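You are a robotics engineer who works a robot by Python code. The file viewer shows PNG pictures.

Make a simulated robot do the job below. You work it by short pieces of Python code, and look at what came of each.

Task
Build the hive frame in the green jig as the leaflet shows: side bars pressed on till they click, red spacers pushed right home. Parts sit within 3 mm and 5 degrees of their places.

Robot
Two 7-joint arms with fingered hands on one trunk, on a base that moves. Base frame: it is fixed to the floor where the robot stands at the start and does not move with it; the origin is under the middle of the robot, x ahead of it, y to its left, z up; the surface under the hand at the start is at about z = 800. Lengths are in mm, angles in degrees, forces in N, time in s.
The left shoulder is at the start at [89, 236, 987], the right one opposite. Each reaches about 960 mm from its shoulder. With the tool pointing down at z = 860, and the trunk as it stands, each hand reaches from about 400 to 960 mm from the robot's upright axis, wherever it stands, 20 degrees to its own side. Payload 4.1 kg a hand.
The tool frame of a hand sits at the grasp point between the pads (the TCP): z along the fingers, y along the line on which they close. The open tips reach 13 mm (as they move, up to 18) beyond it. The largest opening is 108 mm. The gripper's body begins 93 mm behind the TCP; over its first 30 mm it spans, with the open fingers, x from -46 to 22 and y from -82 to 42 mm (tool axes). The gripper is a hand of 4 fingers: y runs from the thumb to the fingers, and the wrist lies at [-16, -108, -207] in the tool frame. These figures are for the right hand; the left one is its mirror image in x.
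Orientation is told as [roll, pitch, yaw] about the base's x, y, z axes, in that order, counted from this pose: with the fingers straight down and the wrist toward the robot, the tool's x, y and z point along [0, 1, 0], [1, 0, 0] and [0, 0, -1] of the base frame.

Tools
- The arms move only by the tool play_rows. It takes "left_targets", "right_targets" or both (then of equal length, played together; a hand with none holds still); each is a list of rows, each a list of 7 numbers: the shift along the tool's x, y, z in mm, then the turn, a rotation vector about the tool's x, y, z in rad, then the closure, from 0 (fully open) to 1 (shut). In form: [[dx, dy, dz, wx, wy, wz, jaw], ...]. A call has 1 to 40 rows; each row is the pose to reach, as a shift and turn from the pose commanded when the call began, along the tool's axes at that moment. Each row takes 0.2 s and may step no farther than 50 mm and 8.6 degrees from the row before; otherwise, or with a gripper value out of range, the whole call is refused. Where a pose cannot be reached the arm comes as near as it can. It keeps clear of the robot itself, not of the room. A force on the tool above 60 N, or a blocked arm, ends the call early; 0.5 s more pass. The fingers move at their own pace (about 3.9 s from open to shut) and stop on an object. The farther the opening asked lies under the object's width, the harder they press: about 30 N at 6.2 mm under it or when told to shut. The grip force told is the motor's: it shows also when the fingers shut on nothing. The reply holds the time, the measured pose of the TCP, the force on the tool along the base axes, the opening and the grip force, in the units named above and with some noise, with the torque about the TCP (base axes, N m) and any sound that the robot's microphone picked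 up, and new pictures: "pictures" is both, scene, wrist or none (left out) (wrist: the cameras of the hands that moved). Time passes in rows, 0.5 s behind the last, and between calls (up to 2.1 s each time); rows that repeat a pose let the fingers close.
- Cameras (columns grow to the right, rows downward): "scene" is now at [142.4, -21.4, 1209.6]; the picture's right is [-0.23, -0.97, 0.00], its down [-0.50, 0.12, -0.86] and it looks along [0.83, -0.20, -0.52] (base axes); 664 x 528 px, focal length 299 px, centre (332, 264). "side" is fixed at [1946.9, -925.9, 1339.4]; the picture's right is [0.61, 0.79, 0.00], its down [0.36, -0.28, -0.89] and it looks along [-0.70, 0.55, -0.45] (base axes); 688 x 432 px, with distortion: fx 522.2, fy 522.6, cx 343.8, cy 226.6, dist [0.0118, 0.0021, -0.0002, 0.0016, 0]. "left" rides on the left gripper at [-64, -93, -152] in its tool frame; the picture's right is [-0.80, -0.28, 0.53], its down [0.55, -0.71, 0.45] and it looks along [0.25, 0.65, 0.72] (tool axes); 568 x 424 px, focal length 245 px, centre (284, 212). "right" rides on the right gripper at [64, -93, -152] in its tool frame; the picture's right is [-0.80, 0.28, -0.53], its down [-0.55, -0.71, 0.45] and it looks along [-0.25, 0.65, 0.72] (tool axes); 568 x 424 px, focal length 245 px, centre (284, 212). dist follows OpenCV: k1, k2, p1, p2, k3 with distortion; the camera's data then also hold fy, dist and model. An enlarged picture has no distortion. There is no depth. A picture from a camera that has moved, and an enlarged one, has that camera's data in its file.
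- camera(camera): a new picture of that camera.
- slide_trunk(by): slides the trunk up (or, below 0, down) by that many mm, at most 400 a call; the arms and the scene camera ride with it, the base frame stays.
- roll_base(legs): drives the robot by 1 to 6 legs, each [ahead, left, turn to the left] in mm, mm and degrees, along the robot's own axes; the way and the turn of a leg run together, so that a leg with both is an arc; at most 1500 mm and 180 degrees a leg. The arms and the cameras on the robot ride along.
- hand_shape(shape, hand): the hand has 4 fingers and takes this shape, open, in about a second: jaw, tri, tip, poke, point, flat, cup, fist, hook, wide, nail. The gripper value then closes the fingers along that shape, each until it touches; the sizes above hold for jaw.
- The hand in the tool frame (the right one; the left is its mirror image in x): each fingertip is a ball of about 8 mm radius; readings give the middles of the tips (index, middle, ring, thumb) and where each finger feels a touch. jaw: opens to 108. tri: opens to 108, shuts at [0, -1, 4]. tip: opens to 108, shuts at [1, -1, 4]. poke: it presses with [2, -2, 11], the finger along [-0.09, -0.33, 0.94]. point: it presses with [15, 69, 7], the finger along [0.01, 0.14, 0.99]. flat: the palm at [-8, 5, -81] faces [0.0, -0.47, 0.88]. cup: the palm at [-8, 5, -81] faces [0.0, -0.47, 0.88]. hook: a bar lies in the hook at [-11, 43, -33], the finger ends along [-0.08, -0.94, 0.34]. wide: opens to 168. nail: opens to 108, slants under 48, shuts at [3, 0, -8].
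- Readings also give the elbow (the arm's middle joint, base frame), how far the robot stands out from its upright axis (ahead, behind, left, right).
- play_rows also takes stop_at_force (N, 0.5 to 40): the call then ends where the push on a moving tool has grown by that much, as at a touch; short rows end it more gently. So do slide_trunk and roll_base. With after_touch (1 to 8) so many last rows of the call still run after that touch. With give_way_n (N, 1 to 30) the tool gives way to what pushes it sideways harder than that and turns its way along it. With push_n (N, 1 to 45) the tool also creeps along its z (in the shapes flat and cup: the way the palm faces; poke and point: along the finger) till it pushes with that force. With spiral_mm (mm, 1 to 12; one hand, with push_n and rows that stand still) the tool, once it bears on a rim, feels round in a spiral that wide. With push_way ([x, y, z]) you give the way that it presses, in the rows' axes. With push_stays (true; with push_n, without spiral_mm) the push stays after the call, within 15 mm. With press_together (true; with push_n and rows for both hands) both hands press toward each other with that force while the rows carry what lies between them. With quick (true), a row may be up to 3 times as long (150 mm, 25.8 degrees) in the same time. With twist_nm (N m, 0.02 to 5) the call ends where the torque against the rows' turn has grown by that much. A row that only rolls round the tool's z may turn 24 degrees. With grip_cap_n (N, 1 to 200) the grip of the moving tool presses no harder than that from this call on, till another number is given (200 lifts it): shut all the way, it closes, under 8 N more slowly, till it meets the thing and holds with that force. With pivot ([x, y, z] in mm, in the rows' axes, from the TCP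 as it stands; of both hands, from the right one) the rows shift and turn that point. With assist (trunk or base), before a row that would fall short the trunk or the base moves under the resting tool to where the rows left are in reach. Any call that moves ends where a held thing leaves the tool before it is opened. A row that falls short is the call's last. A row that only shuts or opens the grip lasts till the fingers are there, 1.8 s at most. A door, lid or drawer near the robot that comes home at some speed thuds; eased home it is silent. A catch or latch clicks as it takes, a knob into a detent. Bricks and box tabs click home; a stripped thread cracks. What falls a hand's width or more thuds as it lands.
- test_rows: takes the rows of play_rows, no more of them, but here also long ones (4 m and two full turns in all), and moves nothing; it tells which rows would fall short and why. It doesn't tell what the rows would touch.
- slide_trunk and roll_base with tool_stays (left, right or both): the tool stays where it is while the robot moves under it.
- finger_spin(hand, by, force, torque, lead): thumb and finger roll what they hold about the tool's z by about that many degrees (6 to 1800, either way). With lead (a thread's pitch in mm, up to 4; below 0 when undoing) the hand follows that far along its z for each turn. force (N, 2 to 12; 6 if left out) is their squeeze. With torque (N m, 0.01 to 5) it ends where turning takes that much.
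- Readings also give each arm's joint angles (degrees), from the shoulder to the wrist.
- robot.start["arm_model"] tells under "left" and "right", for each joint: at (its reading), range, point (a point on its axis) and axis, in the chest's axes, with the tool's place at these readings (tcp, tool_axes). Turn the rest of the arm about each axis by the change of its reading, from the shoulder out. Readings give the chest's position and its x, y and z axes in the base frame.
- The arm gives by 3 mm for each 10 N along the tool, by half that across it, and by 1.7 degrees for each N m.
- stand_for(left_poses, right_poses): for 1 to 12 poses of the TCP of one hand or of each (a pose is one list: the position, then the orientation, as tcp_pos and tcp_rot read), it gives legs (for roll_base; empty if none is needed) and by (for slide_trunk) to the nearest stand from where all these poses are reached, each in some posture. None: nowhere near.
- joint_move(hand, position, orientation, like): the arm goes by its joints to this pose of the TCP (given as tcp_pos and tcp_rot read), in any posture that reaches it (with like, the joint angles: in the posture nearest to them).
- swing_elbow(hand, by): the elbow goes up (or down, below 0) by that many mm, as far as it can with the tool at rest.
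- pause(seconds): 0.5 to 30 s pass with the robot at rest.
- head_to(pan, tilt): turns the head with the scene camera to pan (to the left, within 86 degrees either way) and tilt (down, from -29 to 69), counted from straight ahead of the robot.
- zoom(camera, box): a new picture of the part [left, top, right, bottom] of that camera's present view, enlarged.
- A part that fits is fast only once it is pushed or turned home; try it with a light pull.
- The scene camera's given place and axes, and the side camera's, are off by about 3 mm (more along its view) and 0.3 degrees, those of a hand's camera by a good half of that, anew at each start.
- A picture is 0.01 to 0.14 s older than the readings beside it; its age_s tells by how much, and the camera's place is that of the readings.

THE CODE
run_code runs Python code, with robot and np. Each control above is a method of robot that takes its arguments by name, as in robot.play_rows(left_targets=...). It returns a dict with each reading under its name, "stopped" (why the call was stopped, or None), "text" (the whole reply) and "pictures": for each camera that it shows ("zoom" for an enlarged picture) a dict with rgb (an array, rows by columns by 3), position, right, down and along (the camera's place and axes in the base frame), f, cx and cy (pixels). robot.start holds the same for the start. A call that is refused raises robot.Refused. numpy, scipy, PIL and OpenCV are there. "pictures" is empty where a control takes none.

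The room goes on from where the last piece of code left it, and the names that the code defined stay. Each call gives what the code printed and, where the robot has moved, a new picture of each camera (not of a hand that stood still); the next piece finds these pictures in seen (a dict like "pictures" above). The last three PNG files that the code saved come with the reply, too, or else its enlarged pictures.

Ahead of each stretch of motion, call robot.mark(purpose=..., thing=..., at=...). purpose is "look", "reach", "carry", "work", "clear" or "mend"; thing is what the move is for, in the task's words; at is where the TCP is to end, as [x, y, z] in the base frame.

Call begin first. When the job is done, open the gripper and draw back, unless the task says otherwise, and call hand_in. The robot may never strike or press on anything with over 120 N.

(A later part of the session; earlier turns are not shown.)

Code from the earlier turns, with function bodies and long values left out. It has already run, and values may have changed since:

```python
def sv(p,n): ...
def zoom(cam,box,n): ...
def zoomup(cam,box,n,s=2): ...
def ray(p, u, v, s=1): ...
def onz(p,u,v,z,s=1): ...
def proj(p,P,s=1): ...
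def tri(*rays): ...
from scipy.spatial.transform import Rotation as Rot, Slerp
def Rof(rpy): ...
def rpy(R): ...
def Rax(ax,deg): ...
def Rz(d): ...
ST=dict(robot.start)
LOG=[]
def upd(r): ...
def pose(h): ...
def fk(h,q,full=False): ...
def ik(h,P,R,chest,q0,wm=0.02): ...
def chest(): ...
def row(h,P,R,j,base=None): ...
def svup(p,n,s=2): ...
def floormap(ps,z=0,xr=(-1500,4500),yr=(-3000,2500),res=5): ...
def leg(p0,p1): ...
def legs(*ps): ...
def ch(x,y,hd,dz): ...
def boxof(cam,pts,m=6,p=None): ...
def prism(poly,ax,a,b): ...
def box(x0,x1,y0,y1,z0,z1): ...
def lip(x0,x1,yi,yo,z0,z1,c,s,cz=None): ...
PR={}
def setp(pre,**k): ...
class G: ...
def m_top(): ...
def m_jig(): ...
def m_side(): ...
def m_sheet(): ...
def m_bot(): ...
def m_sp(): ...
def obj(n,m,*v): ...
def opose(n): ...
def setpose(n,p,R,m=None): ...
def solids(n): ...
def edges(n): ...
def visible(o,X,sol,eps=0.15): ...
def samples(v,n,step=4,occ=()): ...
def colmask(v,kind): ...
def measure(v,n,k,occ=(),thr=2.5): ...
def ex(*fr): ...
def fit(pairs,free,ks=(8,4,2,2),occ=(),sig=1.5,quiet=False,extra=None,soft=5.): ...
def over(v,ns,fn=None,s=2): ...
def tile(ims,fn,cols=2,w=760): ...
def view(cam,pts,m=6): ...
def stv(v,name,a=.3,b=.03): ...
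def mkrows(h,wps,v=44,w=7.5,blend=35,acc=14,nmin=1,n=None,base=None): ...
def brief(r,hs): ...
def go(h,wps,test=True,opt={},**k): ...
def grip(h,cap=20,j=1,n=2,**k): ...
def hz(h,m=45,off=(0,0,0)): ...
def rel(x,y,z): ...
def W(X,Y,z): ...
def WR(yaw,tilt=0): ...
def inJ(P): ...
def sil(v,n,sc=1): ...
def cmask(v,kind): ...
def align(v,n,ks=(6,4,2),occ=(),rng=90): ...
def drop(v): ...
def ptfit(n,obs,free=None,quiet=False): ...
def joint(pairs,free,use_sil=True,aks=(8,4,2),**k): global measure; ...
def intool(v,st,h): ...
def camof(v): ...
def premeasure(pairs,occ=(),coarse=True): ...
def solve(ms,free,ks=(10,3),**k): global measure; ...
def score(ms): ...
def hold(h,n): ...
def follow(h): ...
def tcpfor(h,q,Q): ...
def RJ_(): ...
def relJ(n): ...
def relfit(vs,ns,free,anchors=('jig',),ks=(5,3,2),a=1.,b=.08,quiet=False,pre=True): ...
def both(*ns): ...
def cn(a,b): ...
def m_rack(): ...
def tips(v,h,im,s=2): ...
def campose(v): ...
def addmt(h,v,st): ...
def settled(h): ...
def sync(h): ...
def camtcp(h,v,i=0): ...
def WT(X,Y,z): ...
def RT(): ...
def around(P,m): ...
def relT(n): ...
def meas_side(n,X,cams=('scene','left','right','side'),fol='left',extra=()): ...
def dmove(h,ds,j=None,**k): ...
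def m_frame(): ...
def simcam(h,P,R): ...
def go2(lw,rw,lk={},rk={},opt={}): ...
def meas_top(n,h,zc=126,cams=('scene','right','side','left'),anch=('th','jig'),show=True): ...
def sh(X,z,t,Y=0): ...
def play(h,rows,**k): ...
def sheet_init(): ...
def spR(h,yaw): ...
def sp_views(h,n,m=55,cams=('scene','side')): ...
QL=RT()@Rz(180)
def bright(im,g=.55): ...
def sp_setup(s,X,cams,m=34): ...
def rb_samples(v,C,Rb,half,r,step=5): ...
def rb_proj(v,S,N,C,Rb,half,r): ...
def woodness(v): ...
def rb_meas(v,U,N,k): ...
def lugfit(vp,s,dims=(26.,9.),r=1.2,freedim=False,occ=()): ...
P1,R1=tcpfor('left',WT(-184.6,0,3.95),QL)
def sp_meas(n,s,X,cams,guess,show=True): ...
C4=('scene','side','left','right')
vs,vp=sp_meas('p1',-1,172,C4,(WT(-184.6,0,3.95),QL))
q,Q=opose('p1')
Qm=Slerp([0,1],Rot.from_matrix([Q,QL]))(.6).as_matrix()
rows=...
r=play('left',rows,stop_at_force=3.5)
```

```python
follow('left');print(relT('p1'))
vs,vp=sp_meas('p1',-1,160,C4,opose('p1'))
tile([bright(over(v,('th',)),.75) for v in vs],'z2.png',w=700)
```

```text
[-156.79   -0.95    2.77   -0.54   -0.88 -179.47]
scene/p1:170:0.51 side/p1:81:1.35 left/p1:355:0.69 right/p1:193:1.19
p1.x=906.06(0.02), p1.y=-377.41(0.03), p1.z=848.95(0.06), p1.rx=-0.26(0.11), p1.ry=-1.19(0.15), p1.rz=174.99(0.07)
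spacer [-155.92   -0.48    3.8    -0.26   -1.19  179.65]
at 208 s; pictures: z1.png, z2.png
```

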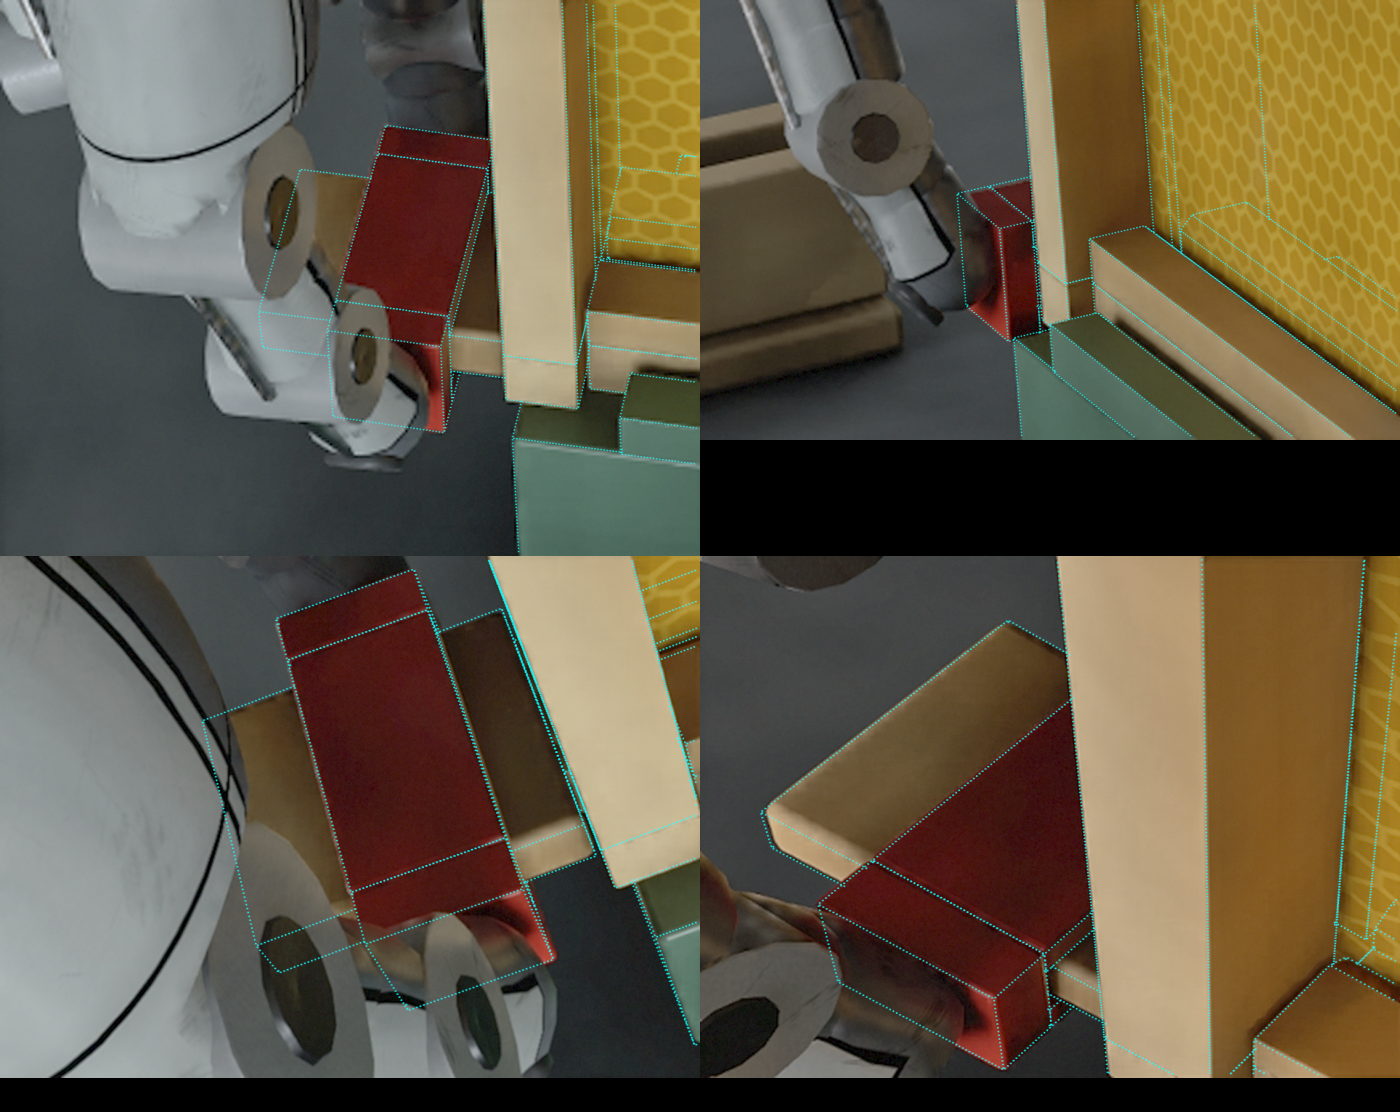

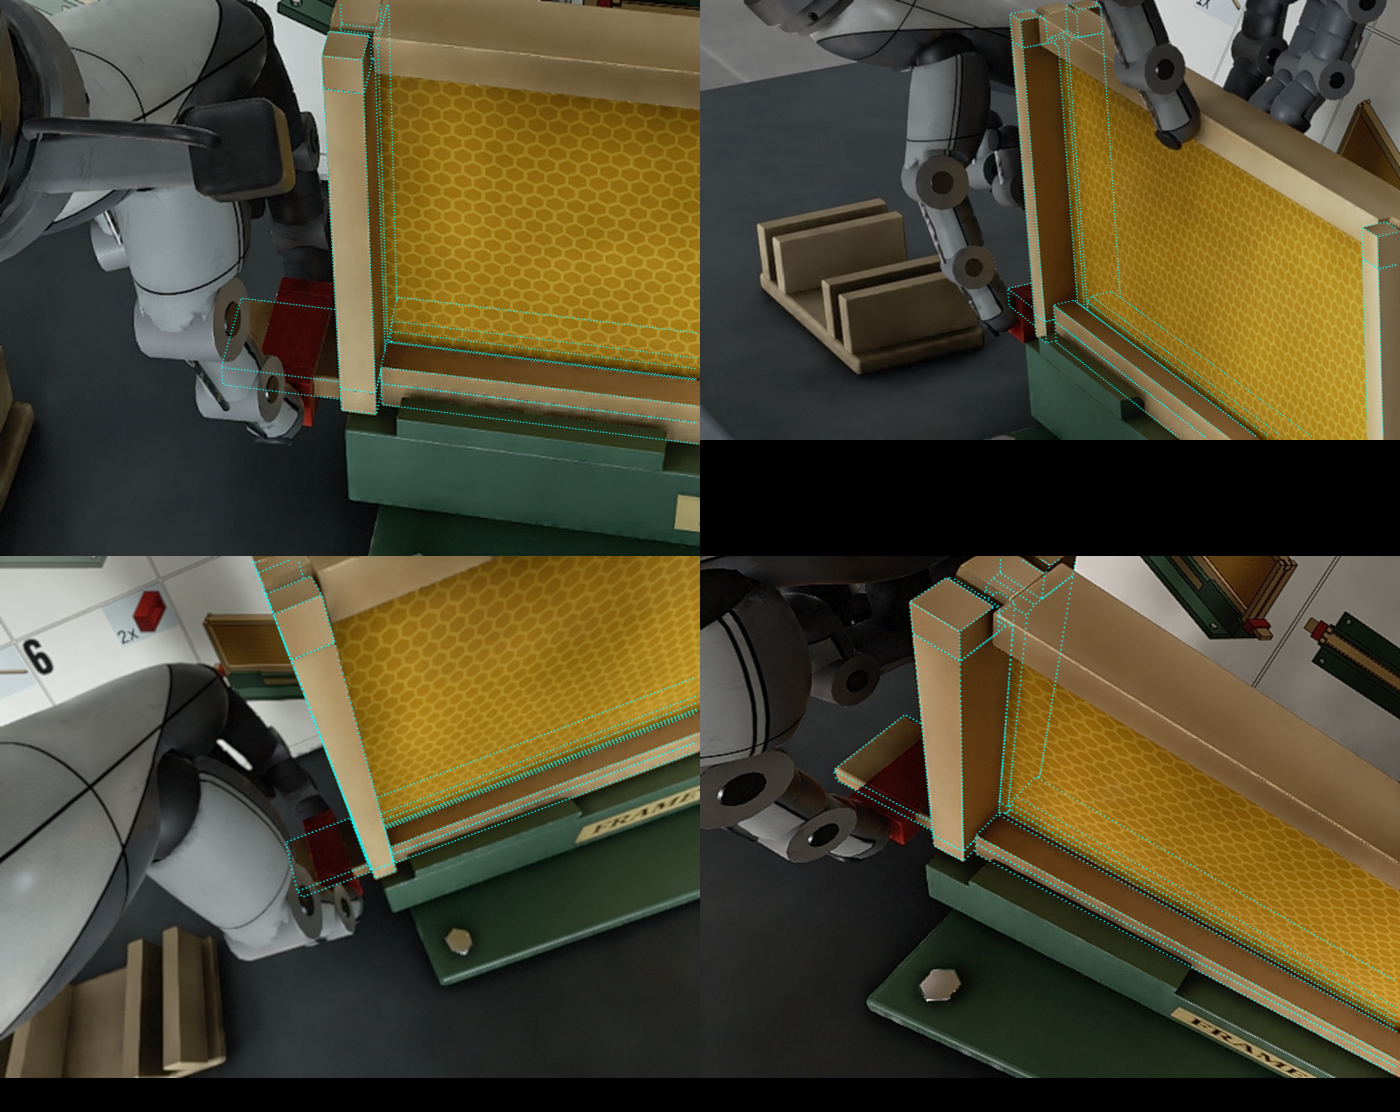

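```python
hold('left','p1')
r=dmove('left',[(d,.3+d*.005,.2) for d in (2,4,5.5,7,8,9,10,11)],stop_at_force=7)
print(r['text'][:420]);print(ST['right_force'],r['text'][-300:])
```

```text
t: 209.8 | left_tcp_pos: [913.0, -377.3, 855.8] | left_tcp_rot: [-17.5, 0.6, 87.9] | left_force: [-5.8, 0.1, 0.9] | left_moment: [0.02, -0.01, 0.01] | left_grip_width: 32.1 | left_grip_force: 15.3 | left_fingertips: [[-0.1, 22.6, 3.9], [9.3, -2.7, -63.6], [27.2, -4.0, -71.4], [1.6, -26.0, 2.4]] | left_touch: [[-0.9, 16.7, 3.8], -, -, [2.0, -20.5, 3.5]] | stopped: None
   tcp in jig [-150.06   -0.76  855.8 ]
   reading minus asked (jig axes) [-2.54  0.48  0.4 ]
t: 209.8
left_tcp_pos: [913.0, -377.3, 855.8]
left_tcp_rot: [-17.5, 0.6, 87.9]
left_force: [-5.8, 0.1, 0.9]
left_moment: [0.02, -0.01, 0.01]
left_grip_width: 32.1
left_grip_force: 15.3
left_shape: tip
left_fingertips: [[-0.1, 22.6, 3.9], [9.3, -2.7, -63.6], [27.2, -4.0, -71.4], [1.6, -26.0, 2.4]]
left_touch: [[-0.9, 16.7, 3.8], -, -, [2.0, -20.5, 3.5]]
left_joint angles: [49.4, 54.3, -71.2, 128.3, 25.6, -67.9, 96.8]

[0.9, 0.3, 10.3] .0, -90.0]
trunk travel left (down, up): [-683.0, 257.0]
robot x, y, heading: [995.6, -948.3, 88.6]
stands out: [620.0, 289.0, 563.0, 455.0]
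chest position: [994.9, -944.7, 1175.1]
chest axes: [[0.0278, 0.9996, -0.0032], [-0.9996, 0.0278, -0.0011], [-0.0011, 0.0032, 1.0]]
head pan, tilt: [6.0, 47.9]
at 210 s; pictures: scene, left, side
```

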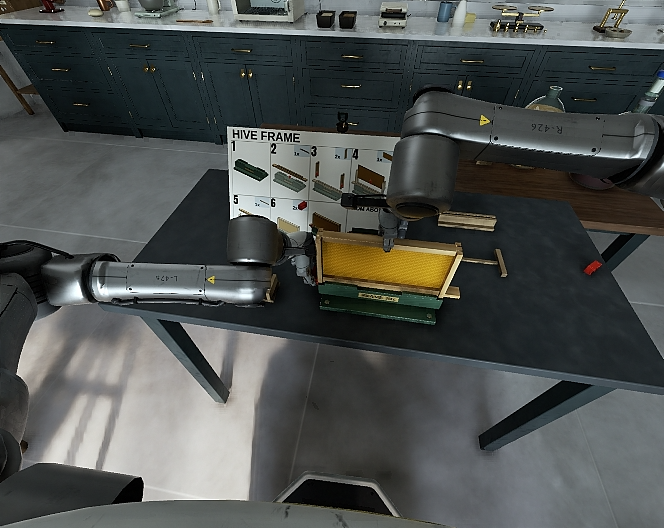

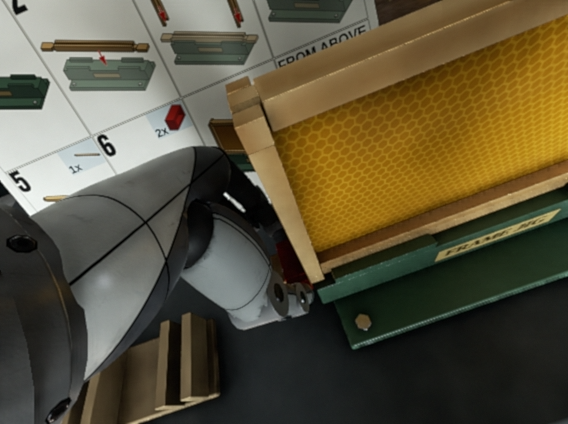

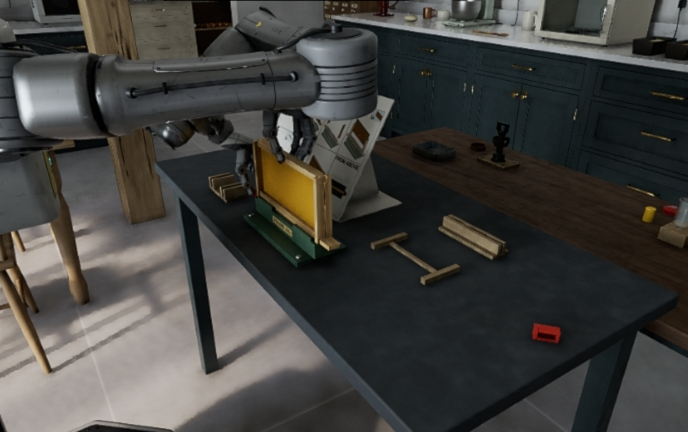

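```python
def frame_meas(cams=C4):
    vs=[v for v in [view(c,both('bot','th','jig')) for c in cams] if v]
    relfit(vs,['th','bot'],ex('th','bot'),anchors=('jig',),a=1.5,ks=(5,3,2),quiet=True)
    print('frame',relJ('th'),'bot',relT('bot'));return vs
vf=frame_meas()
follow('left');print(relT('p1'))
vs,vp=sp_meas('p1',-1,150,C4,(WT(min(relT('p1')[0],-148.2),0,3.85),QL))
```

```text
frame [ -0.91  -0.32 845.22   0.21   0.04   0.26] bot [  0.    -0.58 124.89  -0.15  -0.03  -0.2 ]
[-147.61    0.35    4.32   -0.25   -1.29  179.67]
scene/p1:97:0.75 side/p1:56:0.94 left/p1:184:0.75 right/p1:103:1.04
p1.x=913.78(0.04), p1.y=-378.27(0.04), p1.z=849.48(0.08), p1.rx=-0.39(0.12), p1.ry=0.02(0.21), p1.rz=175.38(0.10)
spacer [-148.3    -0.67    4.25   -0.39    0.02 -179.94]
at 210 s; pictures: z1.png
```

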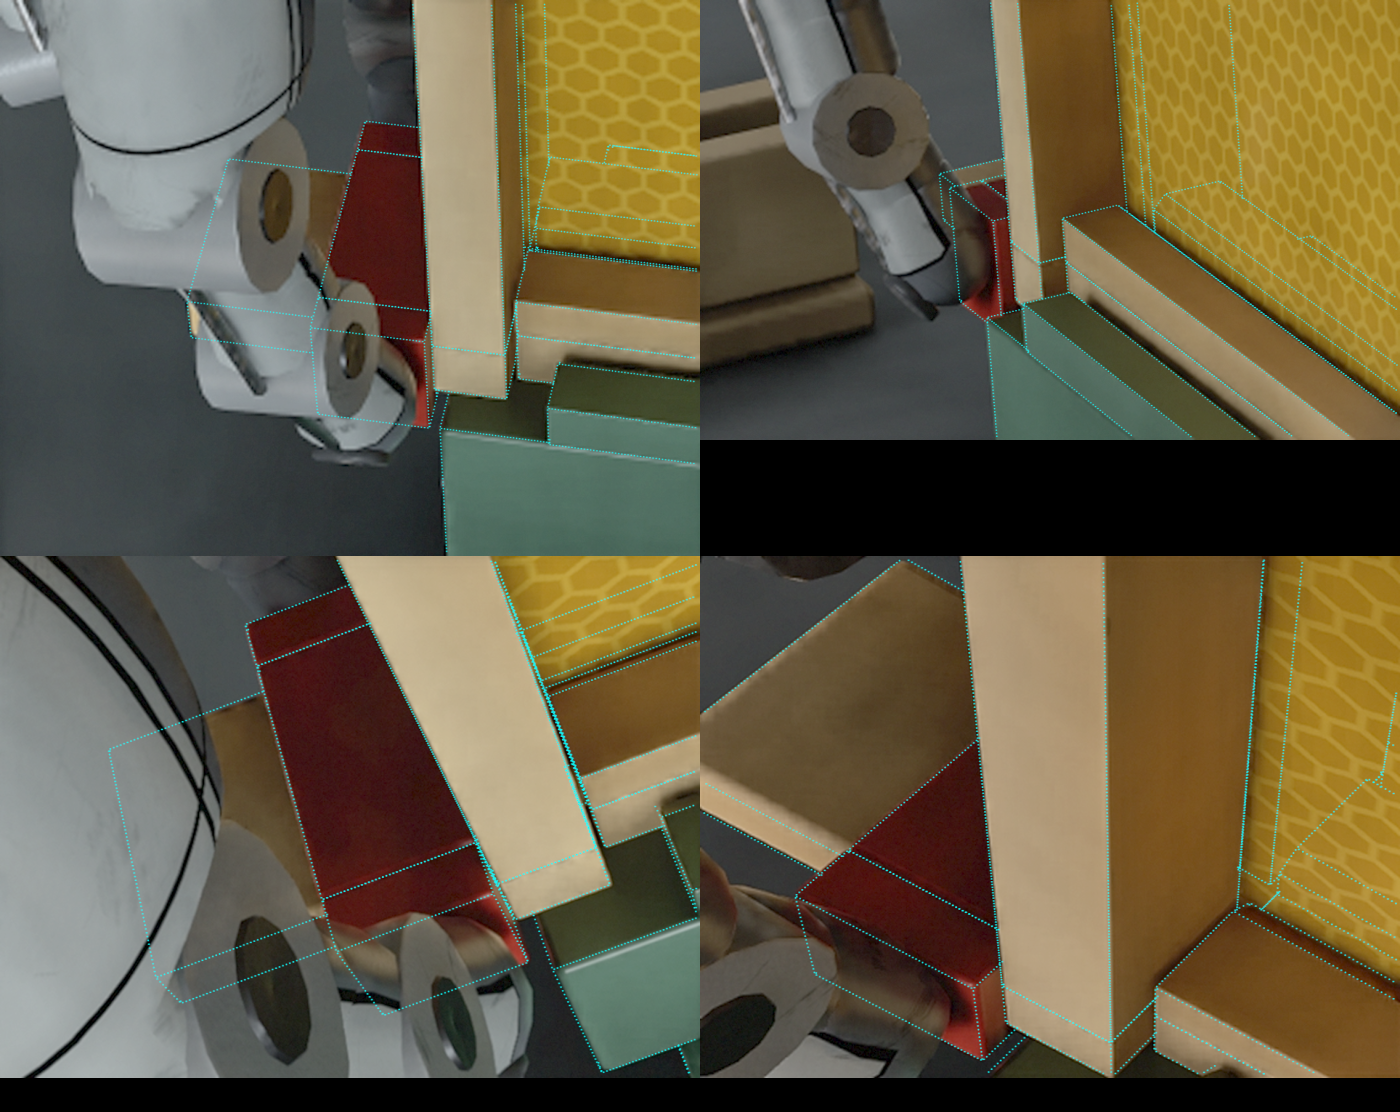

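```python
for i,l in enumerate(LOG):
    if 'snap' in l.get('text',''):
        for m in LOG[i-1:i+2]:
            print({k:m[k] for k in m if ('force' in k and 'grip' not in k) or k in('t','stopped') or 'sound' in k or 'heard' in k or 'tcp_pos' in k})
        print()
```

```text
{'stopped': None, 't': 117.8, 'left_tcp_pos': [1196.8, -400.7, 966.7], 'left_force': [0.3, -0.3, -0.7], 'right_tcp_pos': [1256.6, -450.3, 1220.6], 'right_force': [0.2, -0.4, -0.1]}
{'stopped': None, 't': 120.5, 'left_tcp_pos': [1198.0, -402.8, 954.0], 'left_force': [0.5, 0.2, 7.9], 'right_tcp_pos': [1256.6, -450.8, 1220.7], 'right_force': [-0.3, -0.1, -0.8], 'heard': 'snap'}
{'stopped': None, 't': 121.6, 'left_tcp_pos': [1197.9, -401.5, 958.3], 'left_force': [-0.3, -0.1, -1.0], 'right_tcp_pos': [1256.6, -450.6, 1220.8], 'right_force': [0.3, 0.4, 0.4]}

{'stopped': "stopped in row 5 (left hand): the force on the tool changed by as much as was asked; the commanded pose now lies on the row's line, as far along as the tool got", 't': 138.8, 'left_tcp_pos': [931.2, -375.3, 963.0], 'left_force': [-0.7, -0.1, 0.5], 'right_tcp_pos': [1255.6, -450.6, 1220.7], 'right_force': [0.1, -0.6, 0.4]}
{'stopped': None, 't': 141.7, 'left_tcp_pos': [931.1, -378.2, 952.4], 'left_force': [-1.8, 0.4, 9.7], 'right_tcp_pos': [1255.6, -451.1, 1220.8], 'right_force': [-0.1, 0.2, -0.6], 'heard': 'snap'}
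{'stopped': None, 't': 142.8, 'left_tcp_pos': [930.2, -379.5, 955.2], 'left_force': [1.0, 0.3, -0.3], 'right_tcp_pos': [1255.6, -450.6, 1220.9], 'right_force': [-0.2, 0.0, -0.5]}
at 210 s; pictures: none, as the robot has not moved
```

```python
r=play('right',[[0,0,0,0,0,0,1]]*3,push_n=18,push_stays=True)
r=dmove('left',[(1,.2,-.1),(2,.3,-.2),(3,.3,-.2),(3.6,.3,-.2)],stop_at_force=7)
print(r.get('heard'),ST['right_force'])
```

```text
t: 210.9 | right_tcp_pos: [1060.8, -388.3, 978.7] | right_tcp_rot: [-0.4, -1.4, 86.2] | right_force: [0.4, 0.5, 6.1] | right_mean force: [1.0, 0.37, 9.98] | right_still pressing with: 18 | right_moment: [-0.02, -0.03, 0.0] | right_grip_width: 12.3 | right_grip_force: 14.9 | right_fingertips: [[9.0, 12.0, 4.4], [-10.3, 12.7, 4.2], [-27.2, 12.1, -0.1], [-0.7, -19.6, 3.7]] | right_touch: [[8.5, 6.7, 3.8], [-9.9, 7.6, 4.5], [-26.3, 7.4, -0.1], [-1.1, -13.3, 4.2]] | stopped: None
   tcp in jig [ -1.86   1.01 978.7 ]
   reading minus asked (jig axes) [-0.86 -1.68 -4.9 ]
t: 212.5 | left_tcp_pos: [915.9, -376.1, 855.5] | left_tcp_rot: [-17.3, 0.7, 87.9] | left_force: [-3.8, 0.5, 0.9] | left_moment: [-0.01, 0.02, -0.01] | left_grip_width: 32.4 | left_grip_force: 14.4 | left_fingertips: [[-0.1, 22.6, 3.9], [9.3, -2.7, -63.6], [27.2, -4.0, -71.4], [1.6, -26.0, 2.4]] | left_touch: [[-1.6, 16.3, 3.4], -, -, [1.6, -19.7, 2.7]] | stopped in row 4 (left hand): the force on the tool changed by as much as was asked; the commanded pose now lies on the row's line, as far along as the tool got | stopped: stopped in row 4 (left hand): the force on the tool changed by as much as was asked; the commanded pose now lies on the row's line, as far along as the tool got
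   tcp in jig [-147.27    0.69  855.5 ]
   reading minus asked (jig axes) [-2.06  0.44  1.2 ]
None [1.0, -0.7, 2.2]
at 213 s; pictures: scene, right, side
```

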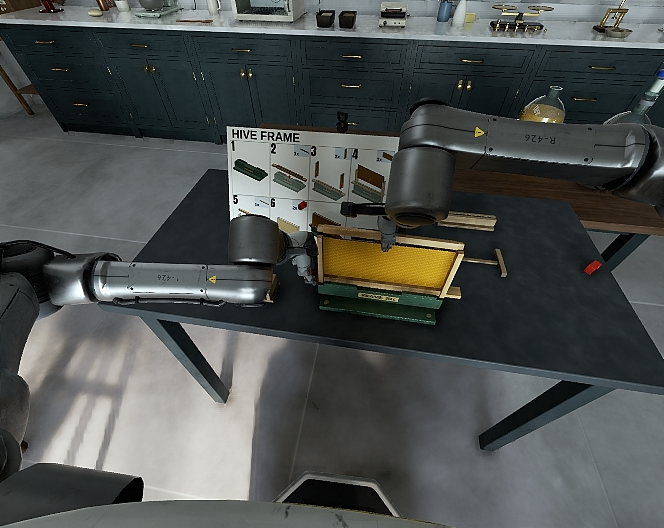

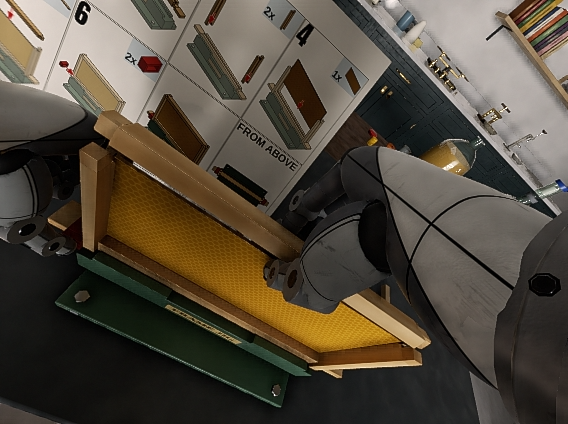

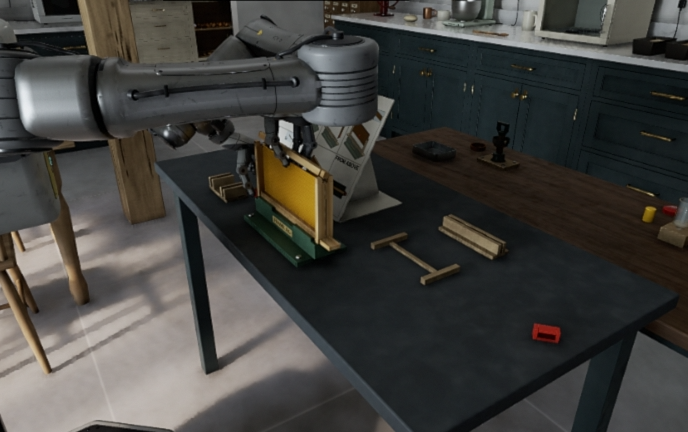

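```python
vf=frame_meas()
vs,vp=sp_meas('p1',-1,150,C4,(WT(-148.2,0,3.85),QL))
```

```text
frame [  1.57  -0.47 845.8   -0.94   0.07   0.03] bot [ -0.92   1.06 124.23   7.1   -0.37  -0.49]
scene/p1:90:0.52 side/p1:55:0.66 left/p1:182:0.50 right/p1:94:1.29
p1.x=916.26(0.04), p1.y=-377.51(0.04), p1.z=849.59(0.07), p1.rx=0.02(0.13), p1.ry=-0.10(0.28), p1.rz=175.25(0.09)
spacer [-148.36   -0.13    3.78    0.02   -0.1  -179.84]
at 213 s; pictures: z1.png
```

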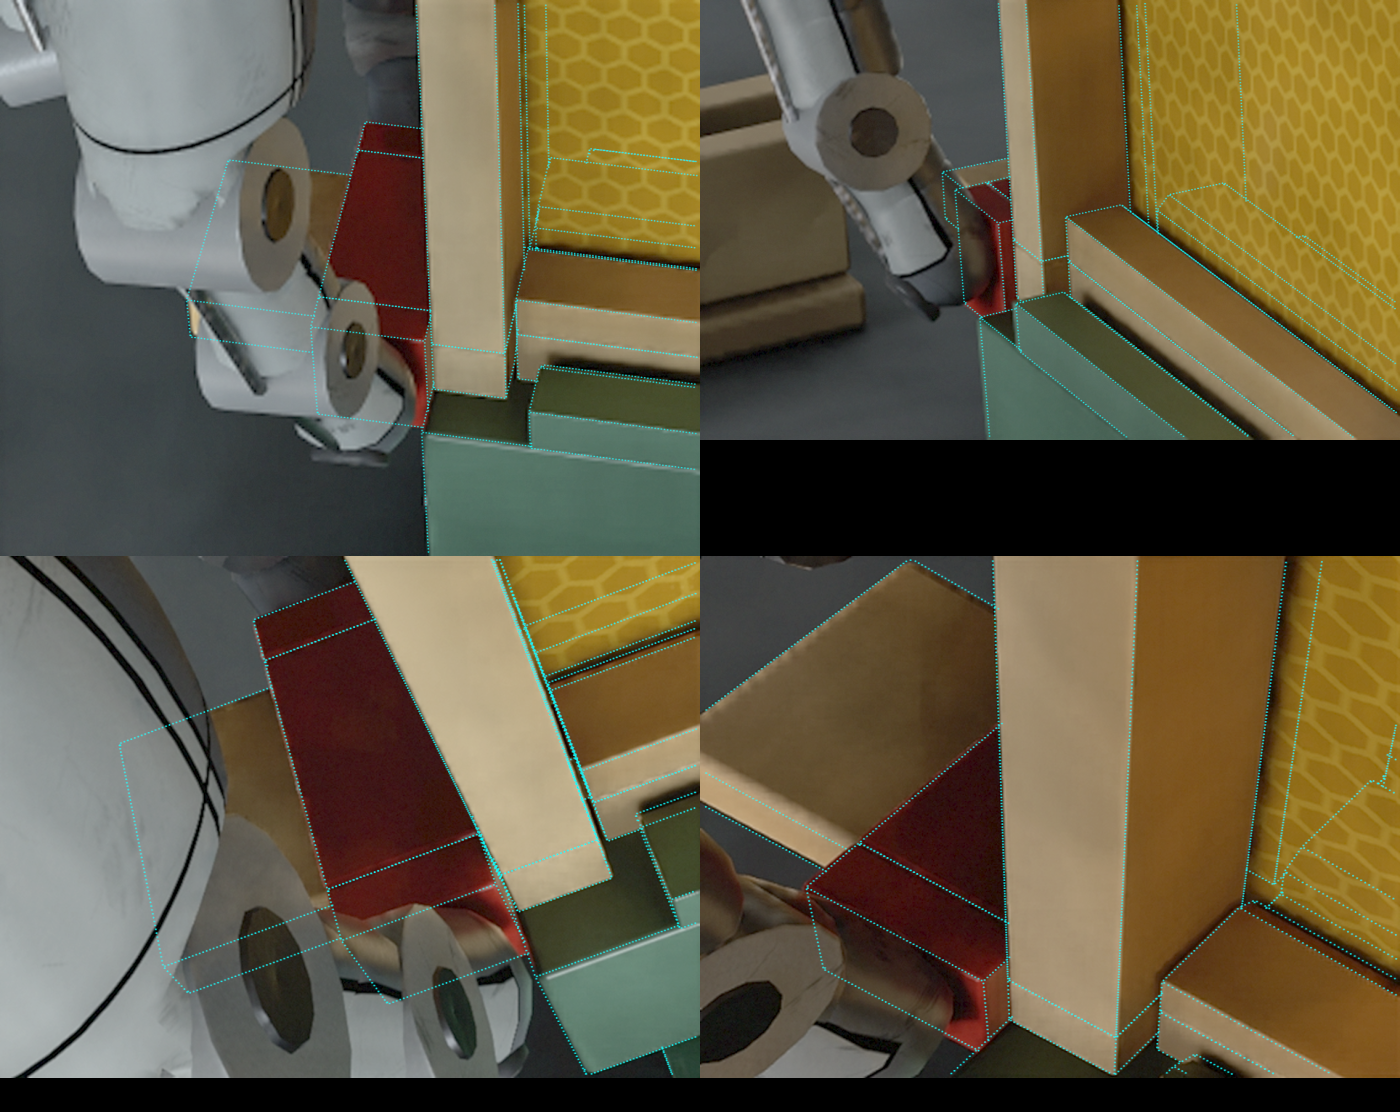

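```python
print({k:ST[k] for k in ST if k.startswith('right')})
print(inJ(pose('right')[0]))
va=[view(c,both('bot','th')) for c in C4]
tile([bright(over(v,('th',)),.8) for v in va],'z1.png',w=800)
vb=[view(c,around(WT(0,0,128),45),m=0) for c in C4]
tile([bright(tips(v,'right',over(v,())),.7) for v in vb if v],'z2.png',w=700)
vc=[view(c,around(WT(s*133,0,132),24),m=0) for s in(-1,1) for c in C4]
tile([bright(v['rgb'],.8) for v in vc if v],'z3.png',w=470,cols=4)
```

```text
{'right_tcp_pos': [1060.8, -387.3, 970.3], 'right_tcp_rot': [-0.3, -1.4, 86.2], 'right_force': [1.0, -0.7, 2.2], 'right_moment': [0.03, 0.03, -0.05], 'right_grip_width': 10.0, 'right_grip_force': 14.5, 'right_shape': 'jaw', 'right_fingertips': [[8.5, 7.2, 3.6], [-9.9, 7.2, 2.0], [-27.4, 10.3, -0.7], [0.9, -7.6, 0.8]], 'right_joint angles': [82.4, 45.4, -68.9, 114.9, -126.1, 90.2, -92.6], 'right_elbow': [1401.3, -518.9, 1207.8], 'right_mean force': [1.0, 0.37, 9.98], "right joints allow a turn about the tool's z of": [290.0, -60.0], 'right_touch': [[8.0, 1.4, 2.1], [-9.5, 1.6, 1.7], None, [1.0, -2.1, 1.0]], 'right_still pressing with': 18}
[ -1.95   2.01 970.3 ]
at 213 s; pictures: z1.png, z2.png, z3.png
```

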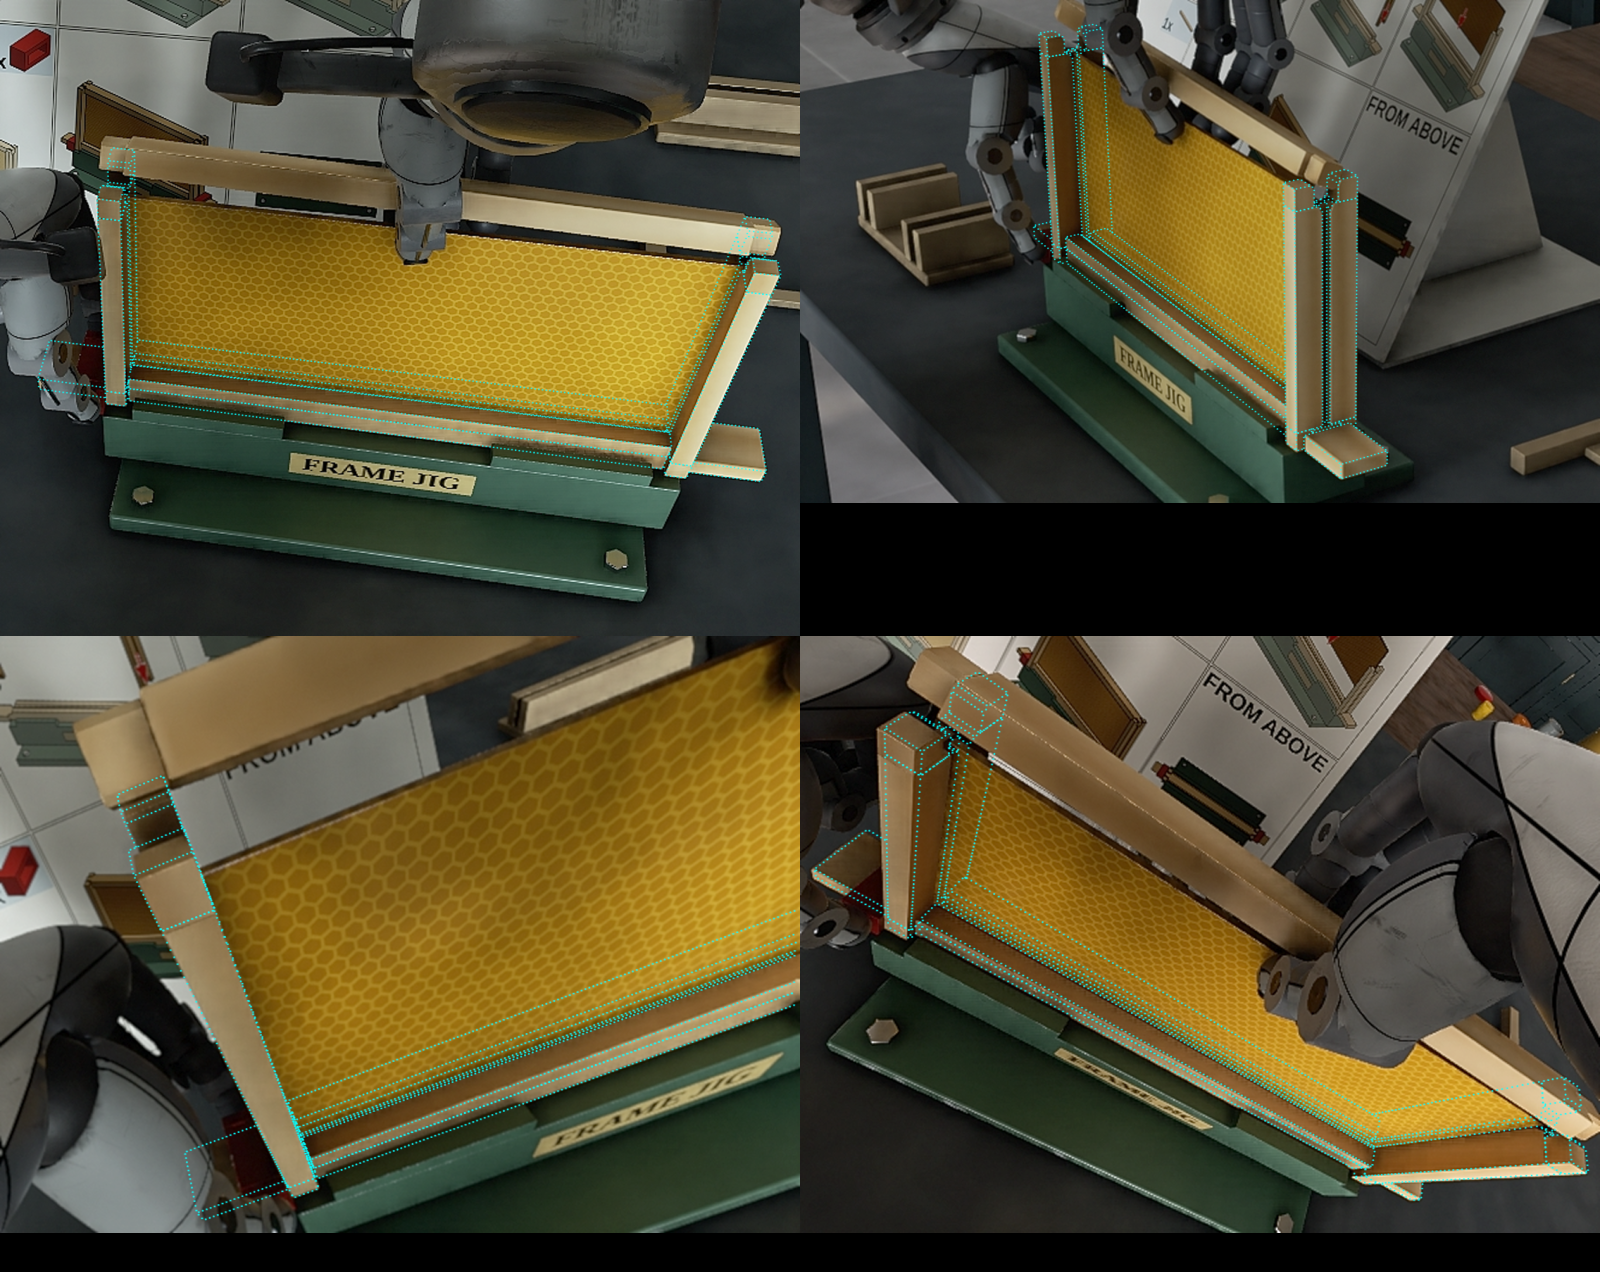

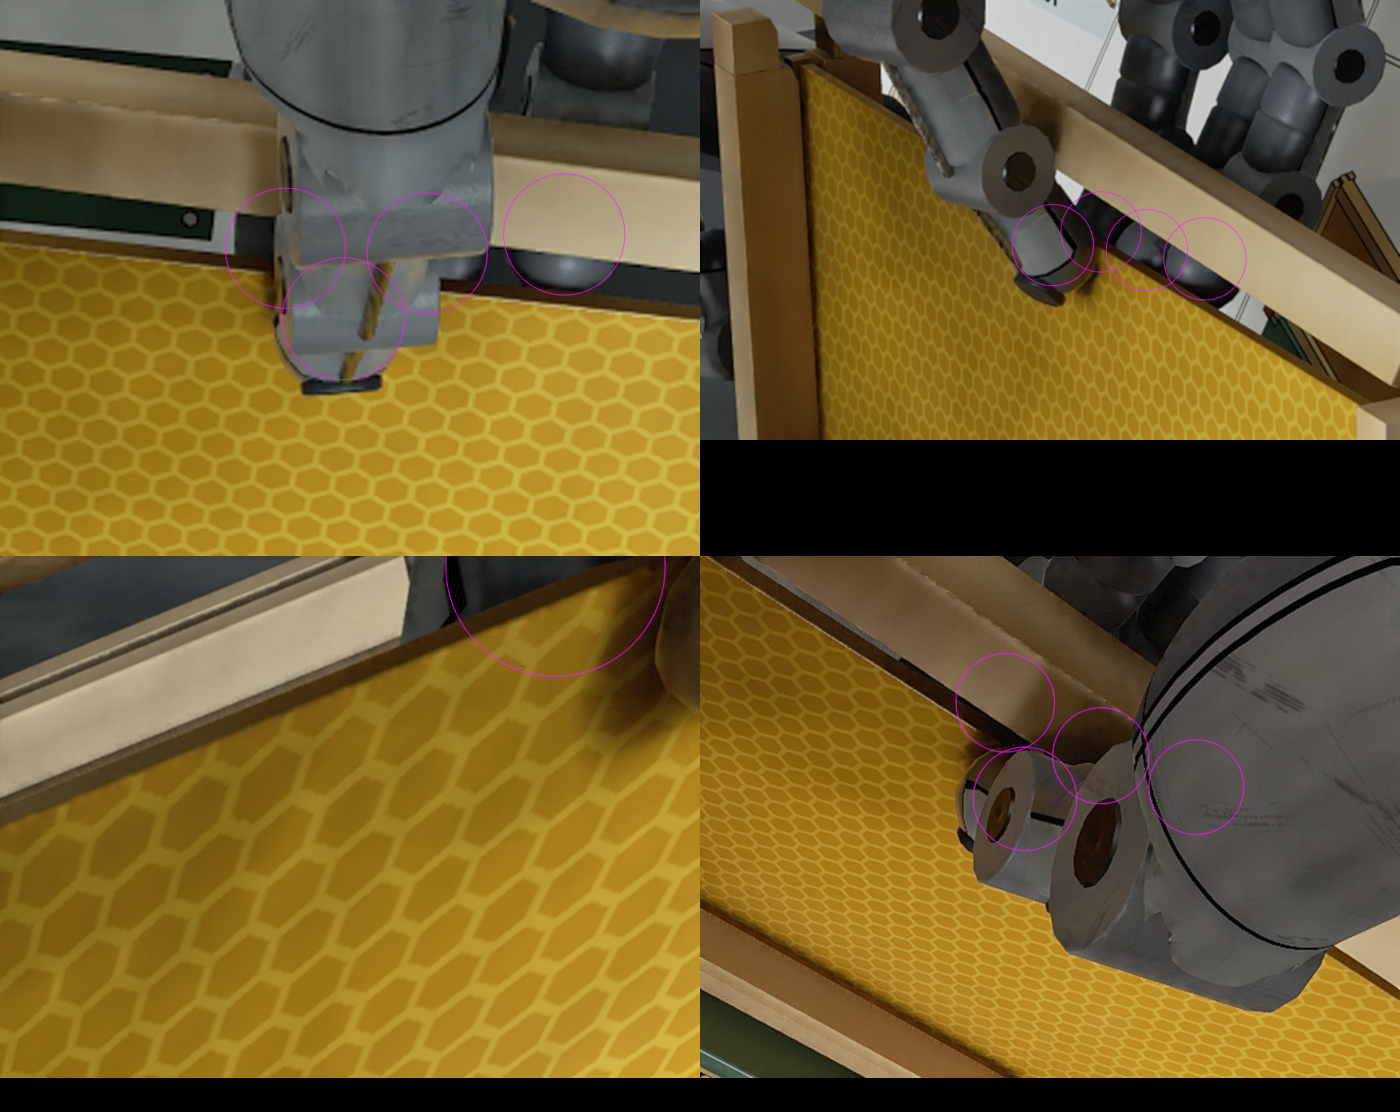

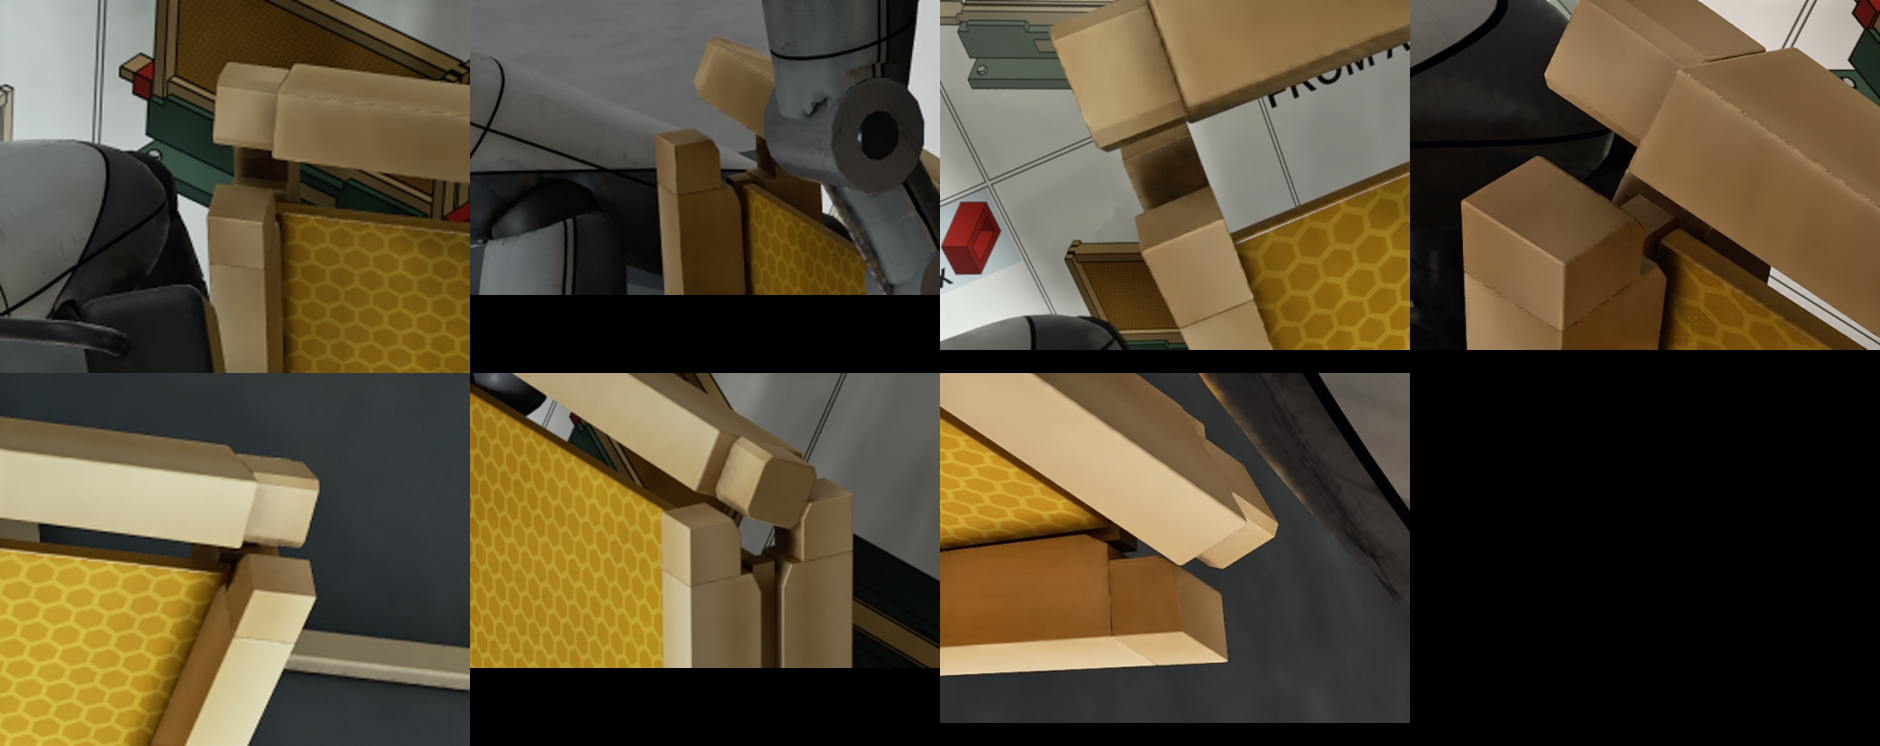

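```python
print({k:round(v,2) for k,v in PR.items() if k.startswith('B.')})
vs=[view(c,both('bot','th','jig'),m=14) for c in C4]
relfit(vs,['th'],ex('th'),anchors=('jig',),a=1.5,ks=(5,3,2),quiet=True);print(relJ('th'))
vz=[]
for s in(-1,1):
    for v in vs:
        w=view(v['cam'],around(WT(s*133,0,138),24),m=0)
        if w: w['st']=v['st'];vz.append(w)
best=None
for dy in(-4,-2,0):
  for z in (136,139):
    setpose('bot',WT(-1,dy,z),RT()@Rot.from_euler('xyz',[-28,1,0],degrees=True).as_matrix())
    fit([(v,'bot') for v in vs],ex('bot'),ks=(10,6,3),occ=('bot','th'),quiet=True)
    sc=0
    for v in vs:
        I,T_,M,N=measure(v,'bot',3,('bot','th'));E=edges('bot');X=E[I,0]+T_[:,None]*(E[I,1]-E[I,0]);sc+=(abs(((proj(camof(v),X)-M)*N).sum(1))<.8).sum()
    print(sc,relT('bot'))
    if best is None or sc>best[0]: best=(sc,opose('bot'))
setpose('bot',*best[1])
fit([(v,'bot') for v in vs+vz],ex('bot'),ks=(5,3,2),occ=('bot','th'),quiet=True);print(relT('bot'))
tile([over(v,('bot','th')) for v in vz],'z2.png',w=470,cols=4)
```

```text
{'B.L': 279.93, 'B.Lb': 257.98, 'B.w': 19.45, 'B.h': 12.2, 'B.wt': 10.09}
[  1.54  -0.35 845.63  -0.94   0.05   0.03]
498 [ -0.73  -1.36 134.76 -41.04   1.22  -0.04]
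950 [ -0.65   1.11 137.39 -25.42   1.7    0.21]
438 [ -0.64  -0.29 135.05 -36.97   1.3    0.09]
952 [ -0.64   1.11 137.39 -25.45   1.7    0.2 ]
745 [ -0.67   1.97 136.63 -23.71   1.35  -0.02]
950 [ -0.63   1.14 137.38 -25.49   1.7    0.19]
[ -0.8    1.15 137.41 -25.58   1.64   0.1 ]
at 213 s; pictures: z2.png
```

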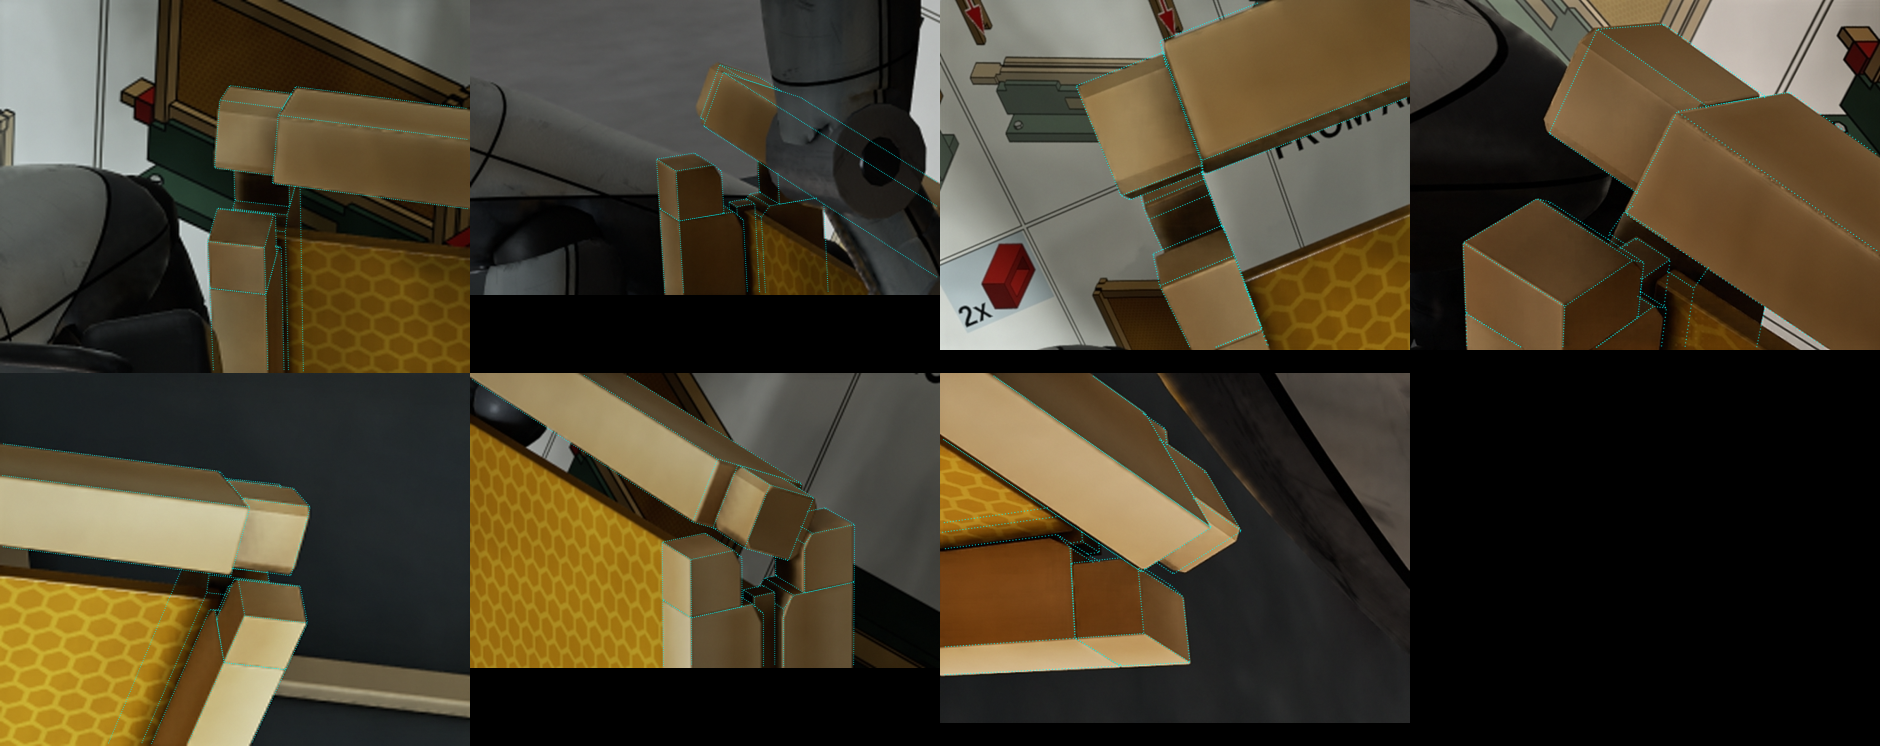

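```python
robot.mark(purpose='mend',thing='bottom bar',at=[float(x) for x in pose('right')[0]+RJ_()@np.array([.8,-2.8,0])])
p,R=pose('right')
seq=[((.5,-1.5,0),1),((.8,-2.5,0),1),((.8,-2.8,0),.96),((.8,-2.9,0),.93),((.8,-3.0,0),.90),((.8,-3.1,0),.87),((.8,-3.2,0),.84)]
r=play('right',[row('right',p+RJ_()@np.array(d),R,j) for d,j in seq])
print(r.get('heard'),ST['left_force'])
```

```text
t: 214.6 | right_tcp_pos: [1061.9, -389.5, 966.3] | right_tcp_rot: [-0.3, -1.4, 86.3] | right_force: [-0.5, 0.1, 0.2] | right_moment: [0.01, 0.0, -0.03] | right_grip_width: 18.4 | right_grip_force: 0.0 | right_fingertips: [[8.4, 16.6, 3.6], [-9.9, 15.2, 2.7], [-27.2, 16.0, 0.0], [0.6, -16.5, 2.5]] | stopped: None
   tcp in jig [ -0.66  -0.09 966.3 ]
   reading minus asked (jig axes) [ 0.49  1.1  -4.  ]
None [-2.8, -0.3, -0.1]
at 215 s; pictures: scene, right, side
```

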